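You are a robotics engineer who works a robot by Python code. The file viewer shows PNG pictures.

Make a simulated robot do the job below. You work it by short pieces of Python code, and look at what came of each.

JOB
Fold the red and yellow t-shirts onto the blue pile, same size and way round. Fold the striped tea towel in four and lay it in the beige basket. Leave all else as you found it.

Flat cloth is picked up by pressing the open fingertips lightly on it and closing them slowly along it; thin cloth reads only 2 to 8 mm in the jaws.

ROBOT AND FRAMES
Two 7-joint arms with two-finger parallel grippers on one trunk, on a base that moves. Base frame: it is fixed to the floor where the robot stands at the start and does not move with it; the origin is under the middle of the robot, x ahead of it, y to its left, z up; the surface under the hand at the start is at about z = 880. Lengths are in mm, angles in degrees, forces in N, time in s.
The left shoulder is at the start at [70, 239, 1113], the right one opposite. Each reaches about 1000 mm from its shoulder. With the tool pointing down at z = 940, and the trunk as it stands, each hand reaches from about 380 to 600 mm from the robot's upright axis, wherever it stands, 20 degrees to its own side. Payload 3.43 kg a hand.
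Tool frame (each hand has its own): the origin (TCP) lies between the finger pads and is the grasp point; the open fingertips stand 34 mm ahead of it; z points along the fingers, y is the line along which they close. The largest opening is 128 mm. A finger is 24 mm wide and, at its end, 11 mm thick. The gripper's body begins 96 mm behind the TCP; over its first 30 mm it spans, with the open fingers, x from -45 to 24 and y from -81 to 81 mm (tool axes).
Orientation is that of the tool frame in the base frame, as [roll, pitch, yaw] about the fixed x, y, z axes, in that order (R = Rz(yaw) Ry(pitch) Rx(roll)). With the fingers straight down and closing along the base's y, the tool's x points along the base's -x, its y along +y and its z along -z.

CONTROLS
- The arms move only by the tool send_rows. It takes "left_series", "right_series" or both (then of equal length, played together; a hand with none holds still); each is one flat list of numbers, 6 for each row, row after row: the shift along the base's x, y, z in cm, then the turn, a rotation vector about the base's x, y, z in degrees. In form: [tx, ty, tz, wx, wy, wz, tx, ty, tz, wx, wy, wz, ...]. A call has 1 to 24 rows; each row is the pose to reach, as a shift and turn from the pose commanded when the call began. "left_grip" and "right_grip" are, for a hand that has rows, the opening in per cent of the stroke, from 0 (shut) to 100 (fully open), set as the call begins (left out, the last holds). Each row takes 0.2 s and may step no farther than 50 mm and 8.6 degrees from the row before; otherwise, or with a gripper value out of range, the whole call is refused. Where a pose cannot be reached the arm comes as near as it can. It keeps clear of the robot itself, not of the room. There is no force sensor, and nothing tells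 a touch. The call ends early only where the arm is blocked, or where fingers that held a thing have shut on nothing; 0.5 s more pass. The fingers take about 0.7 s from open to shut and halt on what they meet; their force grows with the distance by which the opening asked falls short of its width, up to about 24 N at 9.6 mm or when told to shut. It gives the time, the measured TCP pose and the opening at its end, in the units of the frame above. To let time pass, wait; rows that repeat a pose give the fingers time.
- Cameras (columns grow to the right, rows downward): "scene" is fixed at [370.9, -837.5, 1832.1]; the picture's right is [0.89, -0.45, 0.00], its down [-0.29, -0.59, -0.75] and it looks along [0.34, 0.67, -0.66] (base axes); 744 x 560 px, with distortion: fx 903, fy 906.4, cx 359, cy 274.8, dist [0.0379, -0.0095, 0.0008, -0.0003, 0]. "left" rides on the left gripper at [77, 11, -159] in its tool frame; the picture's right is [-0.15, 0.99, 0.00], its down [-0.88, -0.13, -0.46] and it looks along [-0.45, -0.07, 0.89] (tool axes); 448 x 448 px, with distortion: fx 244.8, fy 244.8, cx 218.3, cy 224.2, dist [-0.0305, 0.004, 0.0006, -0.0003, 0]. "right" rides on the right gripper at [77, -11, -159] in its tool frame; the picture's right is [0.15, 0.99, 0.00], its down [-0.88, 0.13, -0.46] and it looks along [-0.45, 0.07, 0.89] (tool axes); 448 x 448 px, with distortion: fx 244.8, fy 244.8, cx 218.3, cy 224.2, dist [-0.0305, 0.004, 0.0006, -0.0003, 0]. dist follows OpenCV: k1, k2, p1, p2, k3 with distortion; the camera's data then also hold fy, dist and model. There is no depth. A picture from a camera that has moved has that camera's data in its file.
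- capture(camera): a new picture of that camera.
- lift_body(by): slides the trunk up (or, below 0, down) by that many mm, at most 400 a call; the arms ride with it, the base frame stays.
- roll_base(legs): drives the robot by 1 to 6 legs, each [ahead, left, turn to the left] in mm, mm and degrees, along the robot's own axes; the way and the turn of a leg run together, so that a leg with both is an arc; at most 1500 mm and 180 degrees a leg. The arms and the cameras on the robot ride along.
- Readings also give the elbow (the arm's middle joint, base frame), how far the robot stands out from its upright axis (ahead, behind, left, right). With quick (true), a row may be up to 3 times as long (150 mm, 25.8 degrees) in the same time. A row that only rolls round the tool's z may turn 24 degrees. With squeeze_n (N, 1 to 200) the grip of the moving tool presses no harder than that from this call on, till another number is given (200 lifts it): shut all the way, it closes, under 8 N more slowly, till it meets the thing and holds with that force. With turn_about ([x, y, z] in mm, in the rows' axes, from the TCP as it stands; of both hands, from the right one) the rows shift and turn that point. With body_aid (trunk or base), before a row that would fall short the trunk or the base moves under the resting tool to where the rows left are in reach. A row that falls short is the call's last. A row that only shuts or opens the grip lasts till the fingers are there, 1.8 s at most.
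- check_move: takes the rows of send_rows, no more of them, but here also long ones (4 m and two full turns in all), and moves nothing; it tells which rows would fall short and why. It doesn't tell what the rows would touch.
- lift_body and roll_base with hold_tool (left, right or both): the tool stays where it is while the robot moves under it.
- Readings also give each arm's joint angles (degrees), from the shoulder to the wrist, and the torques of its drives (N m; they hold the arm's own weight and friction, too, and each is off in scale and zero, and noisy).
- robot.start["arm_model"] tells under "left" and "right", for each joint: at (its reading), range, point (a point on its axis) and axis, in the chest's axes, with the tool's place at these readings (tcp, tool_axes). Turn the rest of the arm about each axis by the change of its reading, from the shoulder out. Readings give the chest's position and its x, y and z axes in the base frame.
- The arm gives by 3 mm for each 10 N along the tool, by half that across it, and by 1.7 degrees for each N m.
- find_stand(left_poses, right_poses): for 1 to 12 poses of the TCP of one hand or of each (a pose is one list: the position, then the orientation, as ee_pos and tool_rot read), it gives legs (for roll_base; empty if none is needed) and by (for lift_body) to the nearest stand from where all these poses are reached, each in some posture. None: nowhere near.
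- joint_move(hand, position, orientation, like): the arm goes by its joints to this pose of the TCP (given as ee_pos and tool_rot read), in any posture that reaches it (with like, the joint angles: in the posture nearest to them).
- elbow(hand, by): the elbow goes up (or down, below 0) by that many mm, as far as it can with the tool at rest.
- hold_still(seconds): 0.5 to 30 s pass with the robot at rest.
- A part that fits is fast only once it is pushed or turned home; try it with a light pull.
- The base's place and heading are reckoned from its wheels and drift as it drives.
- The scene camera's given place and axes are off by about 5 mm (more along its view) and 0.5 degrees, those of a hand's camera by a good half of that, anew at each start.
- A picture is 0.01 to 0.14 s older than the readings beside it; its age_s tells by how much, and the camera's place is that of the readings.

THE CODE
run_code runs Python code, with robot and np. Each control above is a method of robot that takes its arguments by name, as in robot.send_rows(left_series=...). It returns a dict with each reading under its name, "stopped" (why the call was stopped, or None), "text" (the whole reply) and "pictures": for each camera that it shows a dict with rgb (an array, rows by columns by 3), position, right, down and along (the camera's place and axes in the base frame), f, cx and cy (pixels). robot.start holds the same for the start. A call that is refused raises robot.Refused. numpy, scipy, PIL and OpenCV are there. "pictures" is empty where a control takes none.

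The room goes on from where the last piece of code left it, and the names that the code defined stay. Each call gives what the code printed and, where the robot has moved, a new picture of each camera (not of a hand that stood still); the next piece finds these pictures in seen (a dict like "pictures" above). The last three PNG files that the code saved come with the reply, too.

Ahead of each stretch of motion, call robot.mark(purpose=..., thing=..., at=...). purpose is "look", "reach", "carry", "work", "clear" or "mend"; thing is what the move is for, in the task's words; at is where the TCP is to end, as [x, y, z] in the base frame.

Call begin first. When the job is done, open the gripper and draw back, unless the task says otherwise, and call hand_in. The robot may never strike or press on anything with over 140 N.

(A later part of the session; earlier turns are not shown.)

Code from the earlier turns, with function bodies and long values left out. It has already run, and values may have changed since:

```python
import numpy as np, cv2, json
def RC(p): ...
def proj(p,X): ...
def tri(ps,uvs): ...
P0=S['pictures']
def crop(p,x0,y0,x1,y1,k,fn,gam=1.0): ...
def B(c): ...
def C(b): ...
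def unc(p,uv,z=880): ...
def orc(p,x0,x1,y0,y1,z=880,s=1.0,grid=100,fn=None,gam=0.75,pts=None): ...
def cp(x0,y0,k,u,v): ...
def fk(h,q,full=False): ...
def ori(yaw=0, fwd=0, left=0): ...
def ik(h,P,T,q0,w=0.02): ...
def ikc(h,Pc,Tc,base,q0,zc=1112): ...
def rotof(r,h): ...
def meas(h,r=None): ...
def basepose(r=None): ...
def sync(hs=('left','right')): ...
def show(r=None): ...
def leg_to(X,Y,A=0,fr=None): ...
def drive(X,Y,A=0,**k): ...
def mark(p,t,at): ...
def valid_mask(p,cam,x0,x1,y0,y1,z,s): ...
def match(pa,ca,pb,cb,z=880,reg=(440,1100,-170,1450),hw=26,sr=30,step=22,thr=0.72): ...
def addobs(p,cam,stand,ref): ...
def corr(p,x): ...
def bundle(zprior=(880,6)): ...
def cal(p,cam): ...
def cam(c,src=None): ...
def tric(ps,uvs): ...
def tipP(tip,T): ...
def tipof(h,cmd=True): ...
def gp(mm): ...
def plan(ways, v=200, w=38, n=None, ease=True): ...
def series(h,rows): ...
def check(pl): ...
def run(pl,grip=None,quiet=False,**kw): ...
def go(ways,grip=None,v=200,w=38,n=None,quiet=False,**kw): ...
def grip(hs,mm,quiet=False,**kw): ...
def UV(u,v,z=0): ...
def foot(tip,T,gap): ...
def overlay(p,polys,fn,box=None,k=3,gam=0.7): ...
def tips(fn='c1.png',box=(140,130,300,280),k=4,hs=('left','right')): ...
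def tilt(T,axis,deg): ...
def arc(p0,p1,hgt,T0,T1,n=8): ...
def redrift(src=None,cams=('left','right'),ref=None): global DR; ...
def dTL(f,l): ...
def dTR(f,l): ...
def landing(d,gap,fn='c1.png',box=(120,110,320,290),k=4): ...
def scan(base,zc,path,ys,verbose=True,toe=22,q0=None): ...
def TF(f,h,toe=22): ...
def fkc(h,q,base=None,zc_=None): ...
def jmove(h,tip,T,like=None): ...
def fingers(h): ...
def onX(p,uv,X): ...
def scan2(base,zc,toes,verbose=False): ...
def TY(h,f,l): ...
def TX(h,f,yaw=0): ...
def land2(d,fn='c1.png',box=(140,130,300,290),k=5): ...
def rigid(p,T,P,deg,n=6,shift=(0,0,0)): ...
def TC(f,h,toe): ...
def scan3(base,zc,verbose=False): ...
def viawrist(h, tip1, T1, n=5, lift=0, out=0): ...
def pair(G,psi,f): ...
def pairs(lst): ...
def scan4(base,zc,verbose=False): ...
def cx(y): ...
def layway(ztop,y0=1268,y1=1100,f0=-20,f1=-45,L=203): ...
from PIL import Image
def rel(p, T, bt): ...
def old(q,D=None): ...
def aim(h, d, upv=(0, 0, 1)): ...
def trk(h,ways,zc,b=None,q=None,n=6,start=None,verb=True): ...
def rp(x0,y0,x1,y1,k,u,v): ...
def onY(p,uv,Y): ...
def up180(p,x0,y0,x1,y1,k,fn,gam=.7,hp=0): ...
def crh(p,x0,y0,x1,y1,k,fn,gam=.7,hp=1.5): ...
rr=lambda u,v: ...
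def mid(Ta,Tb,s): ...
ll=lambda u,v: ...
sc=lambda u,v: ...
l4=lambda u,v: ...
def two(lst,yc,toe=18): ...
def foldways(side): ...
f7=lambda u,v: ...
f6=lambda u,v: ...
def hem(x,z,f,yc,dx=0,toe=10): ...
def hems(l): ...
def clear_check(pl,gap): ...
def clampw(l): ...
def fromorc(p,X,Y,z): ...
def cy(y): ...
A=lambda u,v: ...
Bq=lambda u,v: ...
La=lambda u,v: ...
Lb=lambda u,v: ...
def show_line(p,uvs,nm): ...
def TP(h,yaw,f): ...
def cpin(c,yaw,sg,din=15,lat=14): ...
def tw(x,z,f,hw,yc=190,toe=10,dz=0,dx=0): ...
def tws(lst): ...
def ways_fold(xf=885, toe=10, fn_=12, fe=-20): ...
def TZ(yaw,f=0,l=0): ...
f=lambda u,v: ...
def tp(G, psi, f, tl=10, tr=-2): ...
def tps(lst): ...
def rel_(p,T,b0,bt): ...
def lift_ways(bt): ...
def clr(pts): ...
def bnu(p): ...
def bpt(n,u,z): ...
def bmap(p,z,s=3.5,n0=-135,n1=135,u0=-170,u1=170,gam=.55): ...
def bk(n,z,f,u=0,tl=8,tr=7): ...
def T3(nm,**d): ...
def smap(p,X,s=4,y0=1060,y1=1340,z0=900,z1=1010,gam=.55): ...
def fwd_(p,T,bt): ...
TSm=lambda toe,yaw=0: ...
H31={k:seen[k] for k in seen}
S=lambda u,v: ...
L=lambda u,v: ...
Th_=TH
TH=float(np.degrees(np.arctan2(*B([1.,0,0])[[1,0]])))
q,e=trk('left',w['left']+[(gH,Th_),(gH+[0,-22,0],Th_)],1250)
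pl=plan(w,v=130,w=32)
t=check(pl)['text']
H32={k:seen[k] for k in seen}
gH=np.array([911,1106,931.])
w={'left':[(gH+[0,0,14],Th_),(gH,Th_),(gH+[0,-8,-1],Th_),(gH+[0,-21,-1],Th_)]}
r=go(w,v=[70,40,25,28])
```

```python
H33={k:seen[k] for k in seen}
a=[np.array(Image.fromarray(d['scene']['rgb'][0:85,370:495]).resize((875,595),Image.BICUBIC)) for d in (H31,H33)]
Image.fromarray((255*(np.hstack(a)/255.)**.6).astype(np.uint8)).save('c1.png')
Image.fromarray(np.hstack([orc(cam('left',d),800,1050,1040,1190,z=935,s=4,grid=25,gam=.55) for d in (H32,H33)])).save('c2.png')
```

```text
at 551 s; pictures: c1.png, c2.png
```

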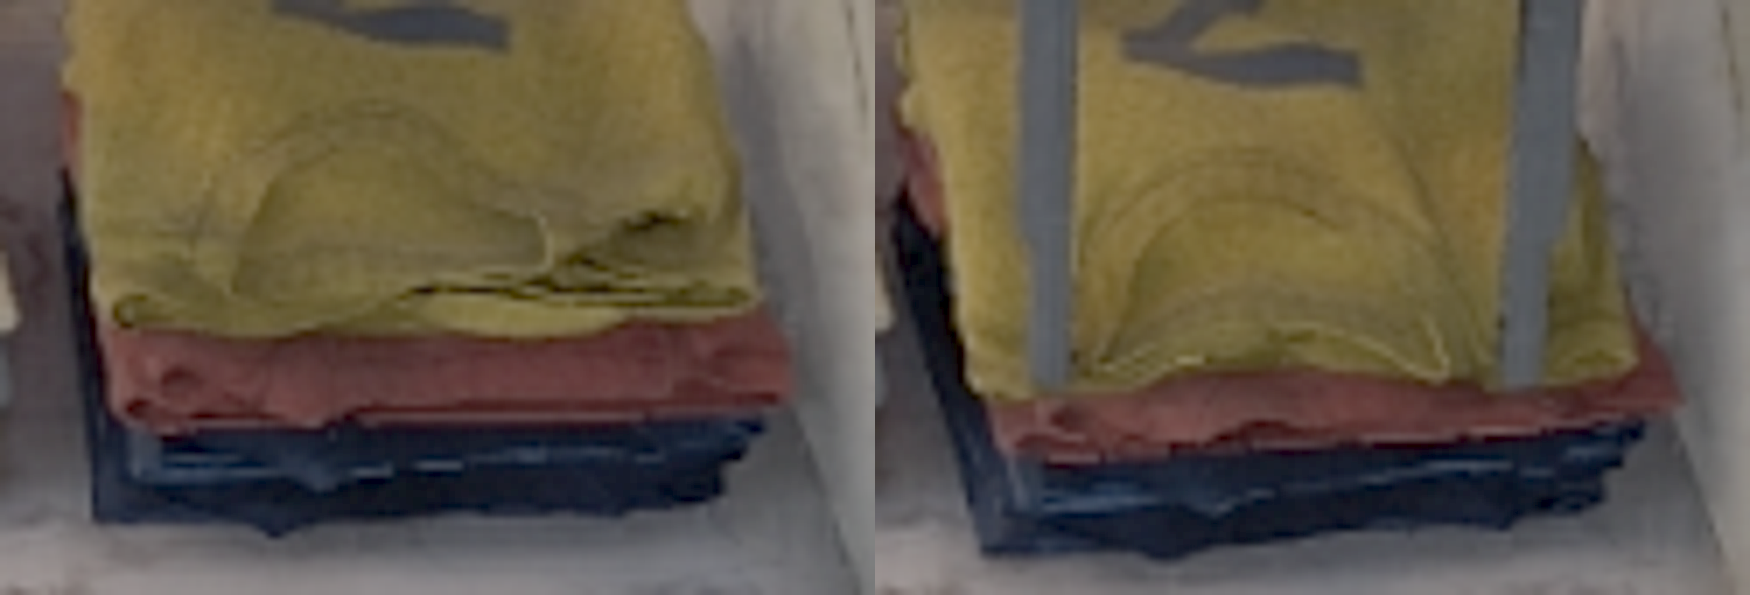

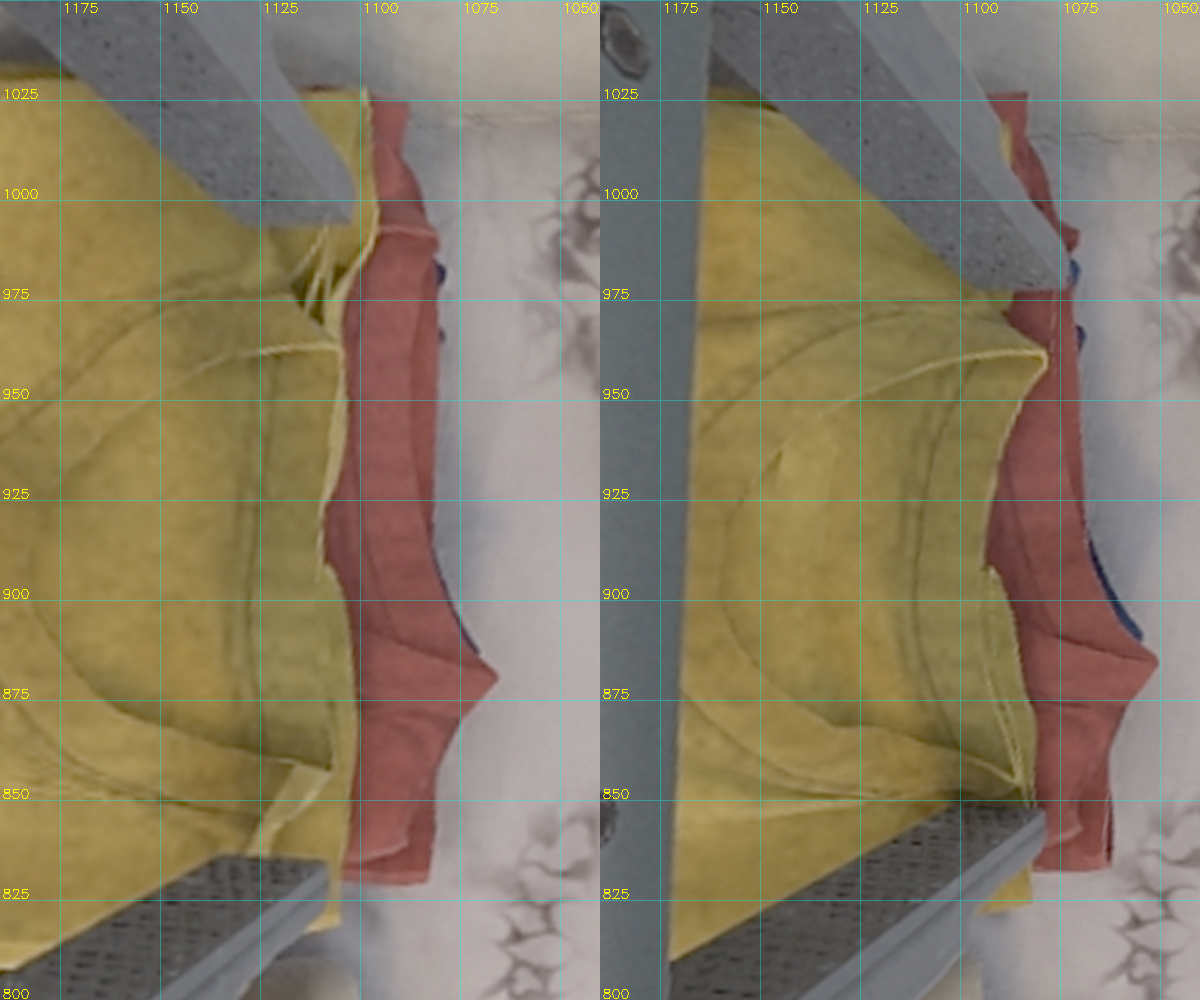

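```python
w={'left':[(gH+[0,-21,22],Th_),(gH+[0,-20,55],Th_),(np.array([870,1115,1030.]),tilt(TSm(14,-10),[0,1,0],-8)),(np.array([812,1168,1042.]),tilt(TSm(32,-20),[0,1,0],-16))]}
pl=plan(w,v=[60,100,140,150],w=32); t=check(pl)['text']
mark('clear','yellow t-shirt',[812,1168,1042])
if 'every row' in t: r=run(pl); print(C(np.array(r['left_elbow'])))
```

```text
every row is in reach
t 554.5 stopped None base [134.2 902.4   0.3] chest z 1250.5
  left [ 798.  1151.8 1067.6] zdir [ 0.41  0.5  -0.76] ydir [-0.9   0.35 -0.26] gap 127.5 q [97, 32, -100, 109, 61, -106, 147] err [-0.1  0.8 -0.4]
  right [ 751.8  856.1 1083. ] zdir [ 0.24 -0.02 -0.97] ydir [-0.79  0.57 -0.21] gap 19.2 q [113, 20, -110, 105, 94, -73, 28] err [ 0.6  0.4 -0.3]
[ 580.51681449 1349.06235145 1293.        ]
at 554 s; pictures: scene, left
```

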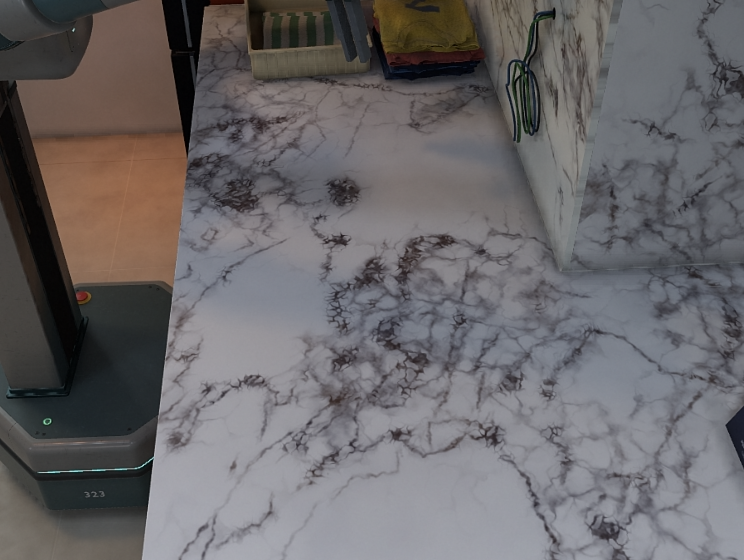

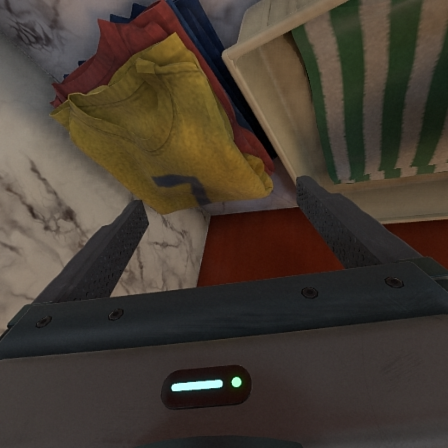

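```python
H34={k:seen[k] for k in seen}
a=[np.array(Image.fromarray(d['scene']['rgb'][0:85,365:490]).resize((875,595),Image.BICUBIC)) for d in (H31,H34)]
Image.fromarray((255*(np.hstack(a)/255.)**.6).astype(np.uint8)).save('c1.png')
crh(cam('left'),40,0,290,230,5,'c2.png',hp=.6,gam=.6)
```

```text
at 554 s; pictures: c1.png, c2.png
```

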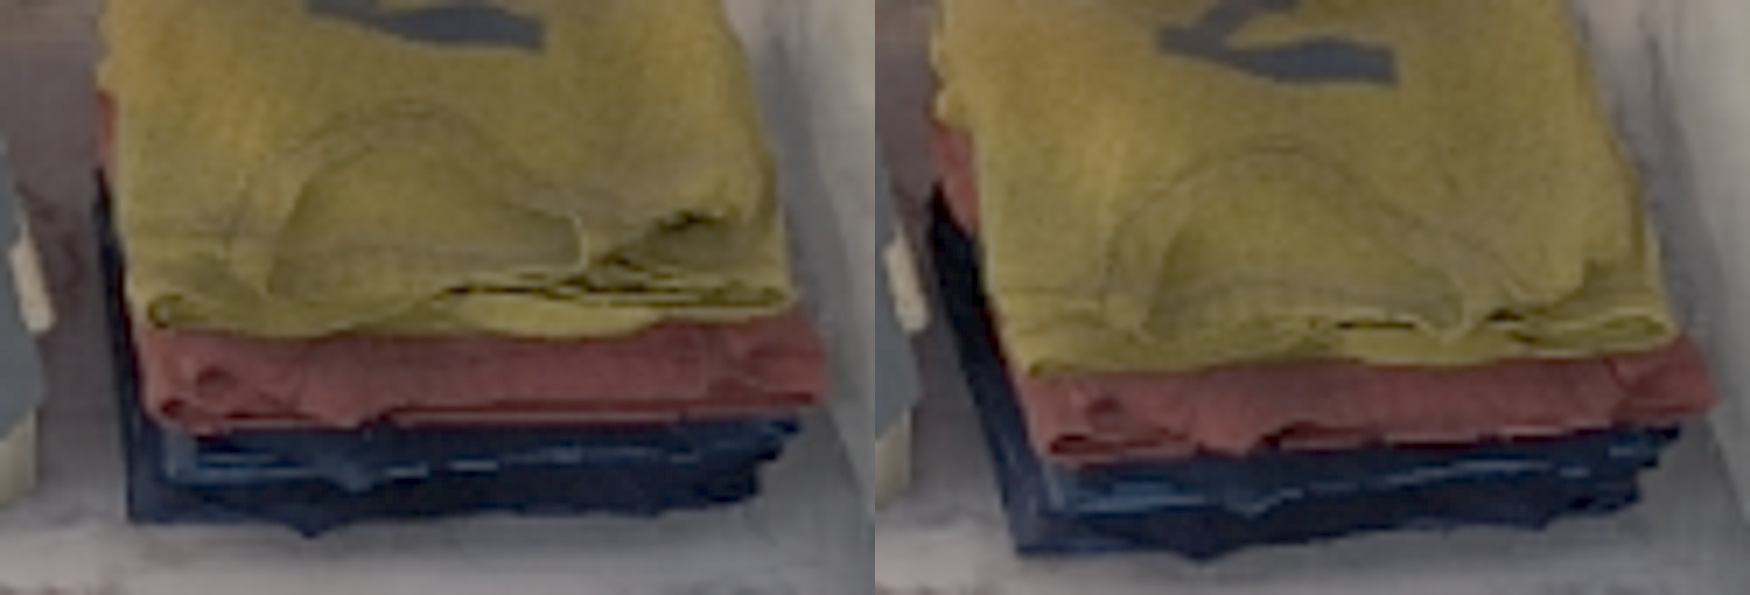

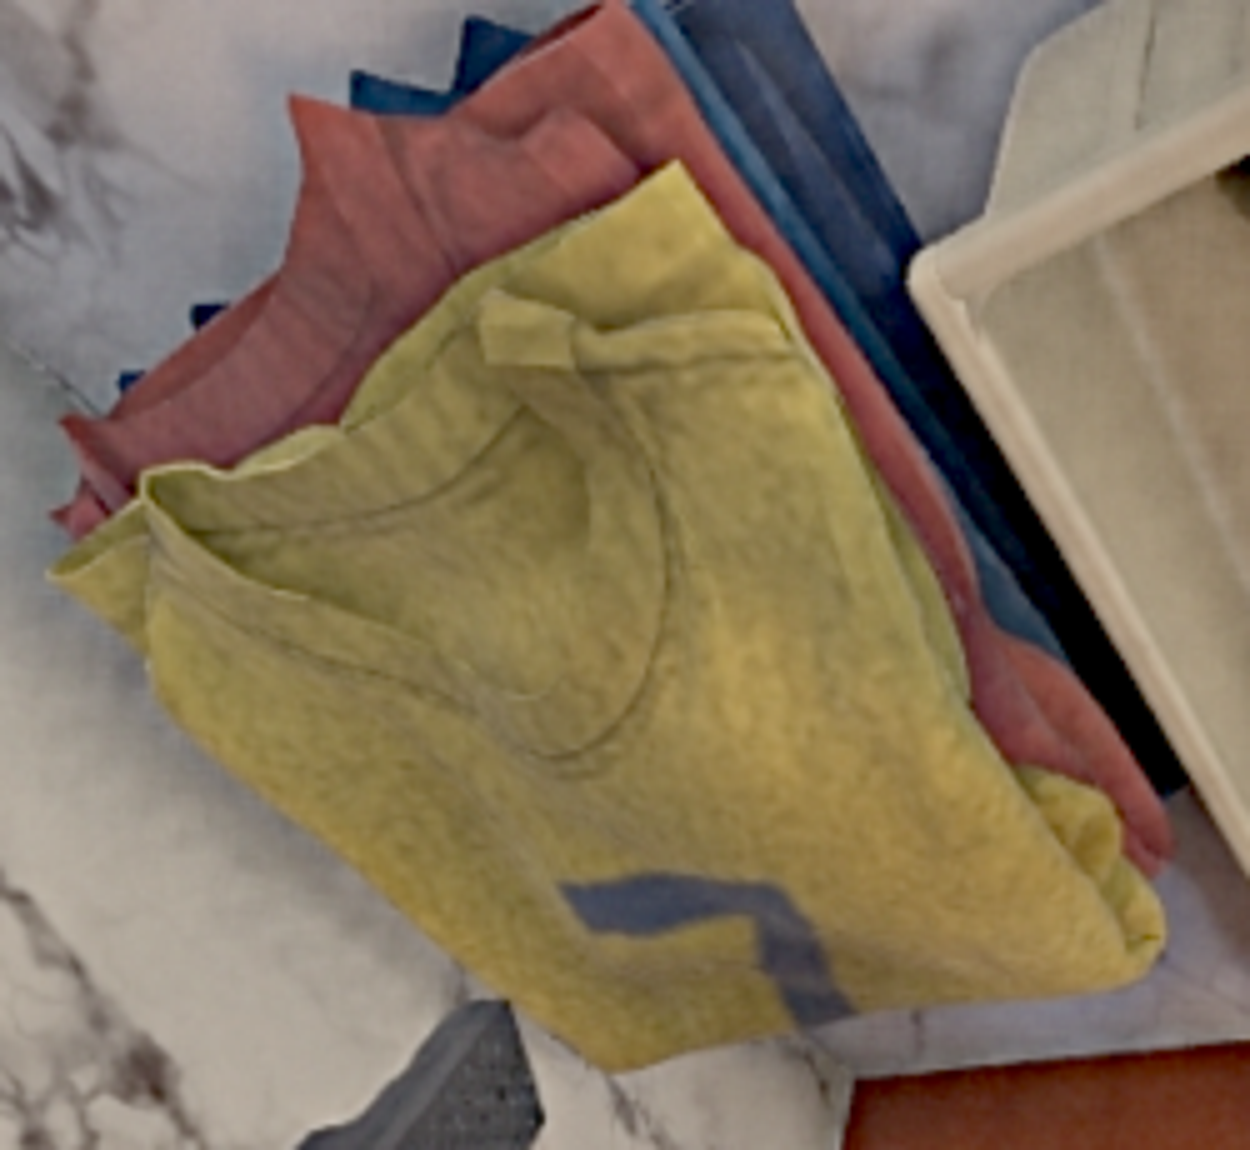

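```python
pl_=cam('left'); ps=cam('scene'); S=lambda u,v: cp(365,0,7,u-875,v); L=lambda u,v: cp(40,0,5,u,v)
for nm,a,b in [('y hem near',S(1026,378),L(677,160)),('y hem far',S(1678,330),L(47,575)),('y collar far',S(1462,335),L(145,472)),('bar far',S(1395,85),L(558,885)),('bar near',S(1160,38),L(778,885)),('neck low',S(1270,138),L(565,778)),('red collar',S(1235,452),L(291,95)),('red far corner',S(1718,408),L(50,517)),('blue collar',S(1252,517),L(352,72))]:
    X,e=tric([ps,pl_],[a,b]); print(nm,X,round(max(np.abs(x).max() for x in e),1))
for nm,uv,zs in [('y fold near',L(1160,945),(955,965)),('y fold mid',L(830,1018),(965,975)),('y fold far',L(615,1072),(965,975)),('red fold near',L(1168,855),(922,928)),('blue fold near',L(1172,798),(885,890))]:
    print(nm,[unc(pl_,uv,z).round(0).tolist() for z in zs])
Image.fromarray(smap(pl_,815,y0=1040)).save('c2.png')
```

```text
y hem near [ 826.7 1081.6  939.6] 0.3
y hem far [1020.6 1088.7  946. ] 0.5
y collar far [ 955.4 1077.8  952.9] 1.4
bar far [ 947.1 1199.8  971.7] 0.2
bar near [ 874.  1201.1  986.1] 1.5
neck low [ 905.5 1159.6  976.6] 1.5
red collar [ 886.  1050.3  930.6] 0.3
red far corner [1034.5 1086.1  922.4] 1.0
blue collar [ 892.4 1056.8  905.7] 0.4
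y fold near [[811.0, 1287.0, 955.0], [806.0, 1272.0, 965.0]]
y fold mid [[917.0, 1290.0, 965.0], [905.0, 1274.0, 975.0]]
y fold far [[1022.0, 1310.0, 965.0], [1005.0, 1293.0, 975.0]]
red fold near [[813.0, 1290.0, 922.0], [810.0, 1283.0, 928.0]]
blue fold near [[820.0, 1309.0, 885.0], [818.0, 1303.0, 890.0]]
at 554 s; pictures: c2.png
```

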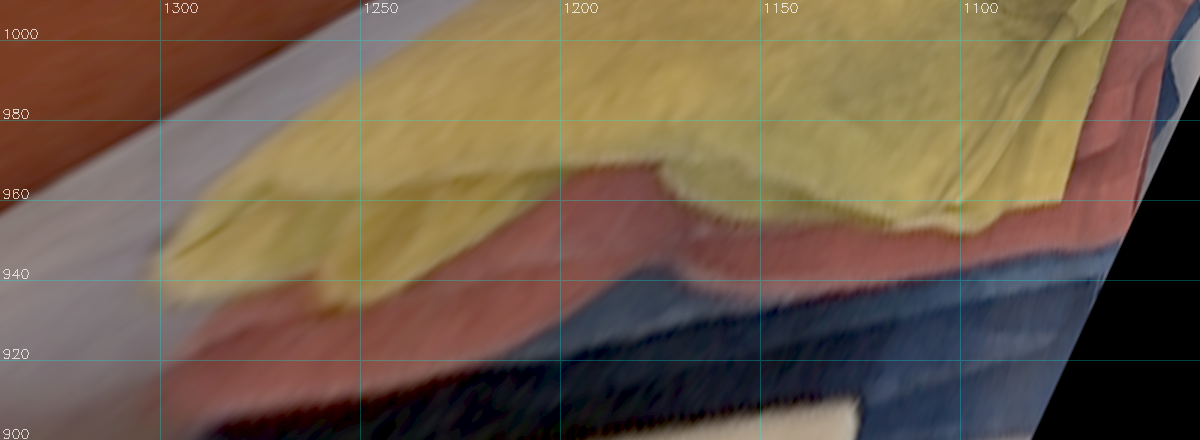

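```python
mark('clear','yellow t-shirt',[480,1068,1042])
grip(['right'],128,quiet=True)
r=drive(-195,800,0)
```

```text
t 558.1 stopped None base [-191.2  798.5    0.3] chest z 1250.5
  left [ 468.7 1046.6 1069.1] zdir [ 0.41  0.5  -0.76] ydir [-0.9   0.35 -0.26] gap 127.5 q [97, 32, -100, 109, 61, -106, 147] err [0. 0. 0.]
  right [ 422.   750.9 1084.1] zdir [ 0.24 -0.02 -0.97] ydir [-0.79  0.57 -0.21] gap 128.0 q [113, 20, -110, 105, 94, -73, 28] err [0. 0. 0.]
at 558 s; pictures: scene, right, left
```

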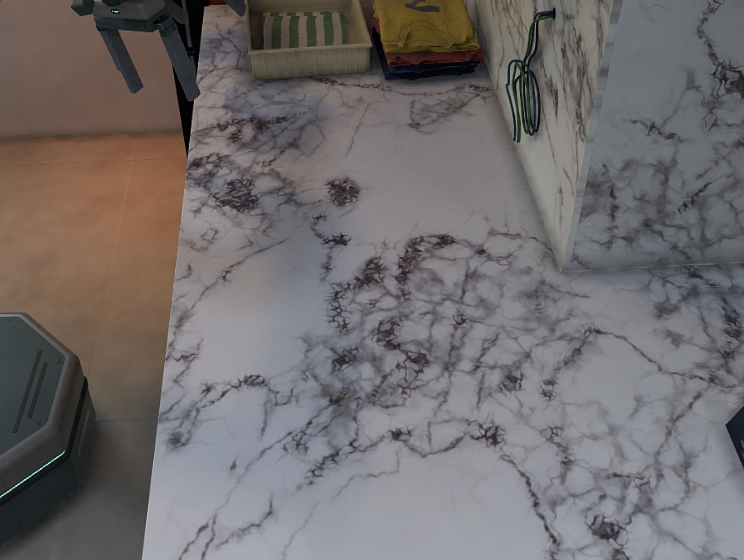

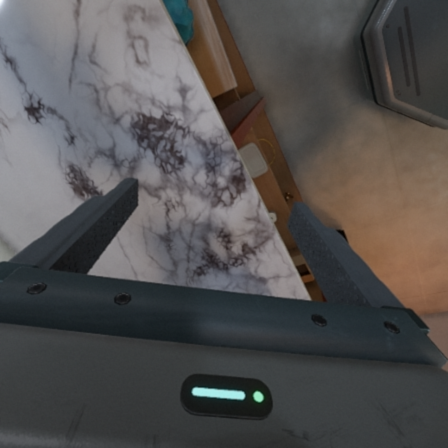

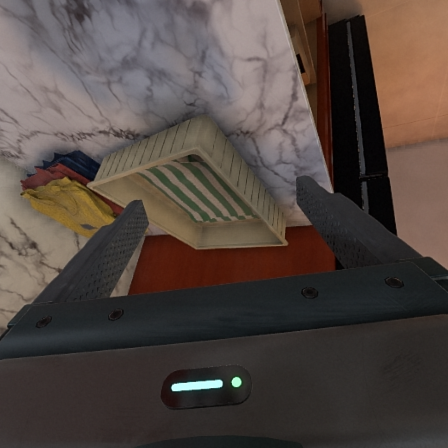

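```python
a=np.hstack([P0['scene']['rgb'],seen['scene']['rgb']]); Image.fromarray(a).save('c1.png')
a=np.vstack([np.array(Image.fromarray(d['scene']['rgb'][0:100,230:570]).resize((1530,450),Image.BICUBIC)) for d in (P0,seen)])
Image.fromarray((255*(a/255.)**.65).astype(np.uint8)).save('c2.png')
crh(cam('left'),0,0,300,260,4,'c3.png',hp=.5,gam=.6)
```

```text
at 558 s; pictures: c1.png, c2.png, c3.png
```

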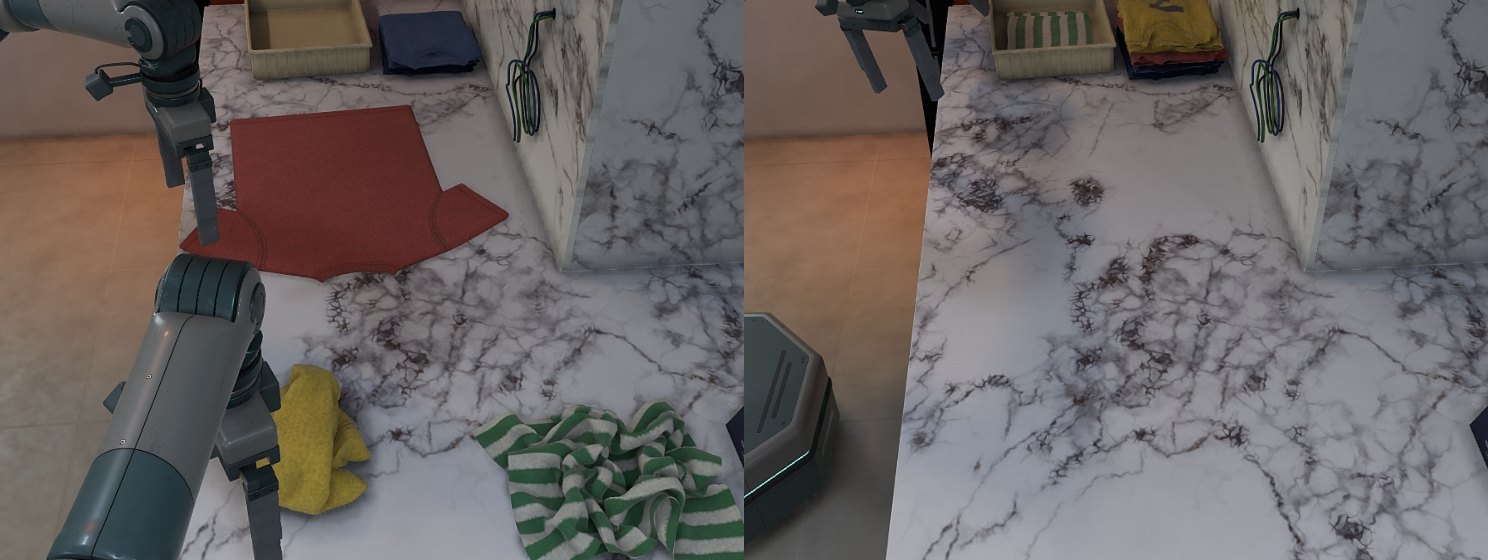

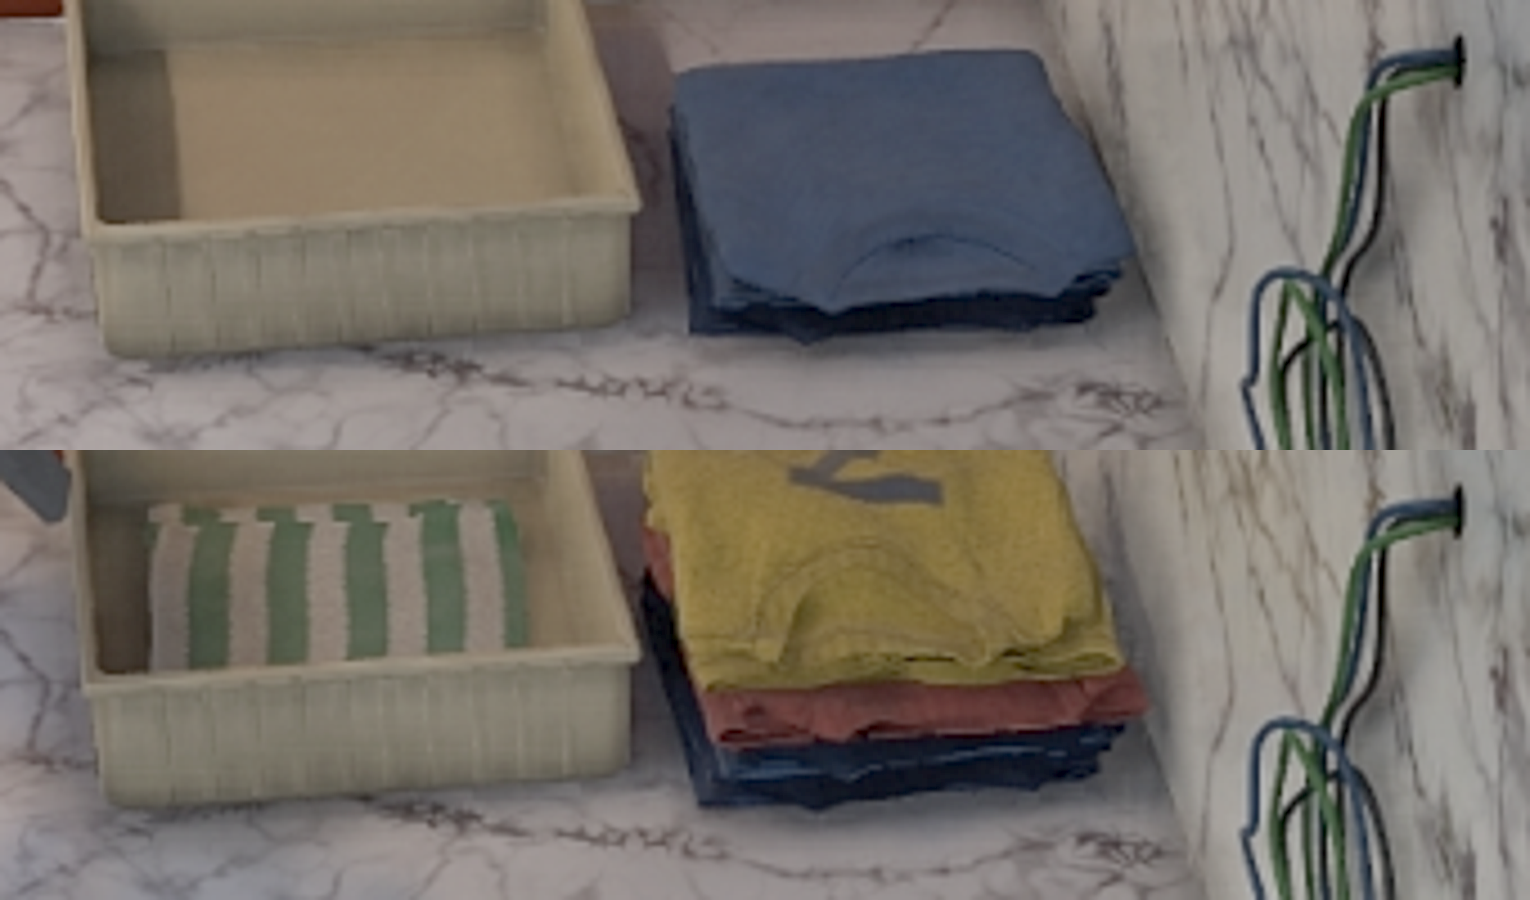

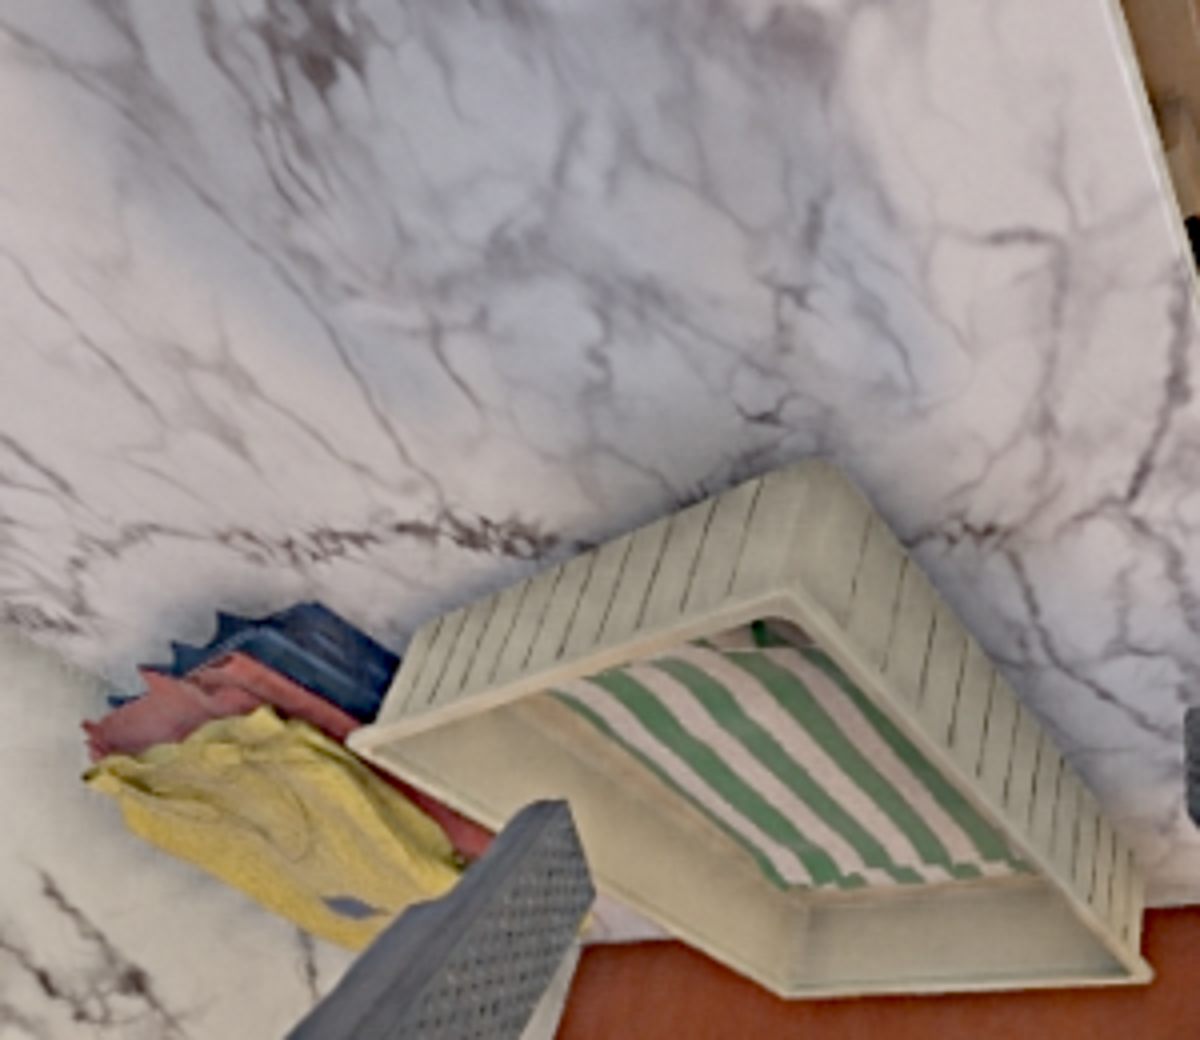

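Request:
hand_in()

```text
Handed in.
```

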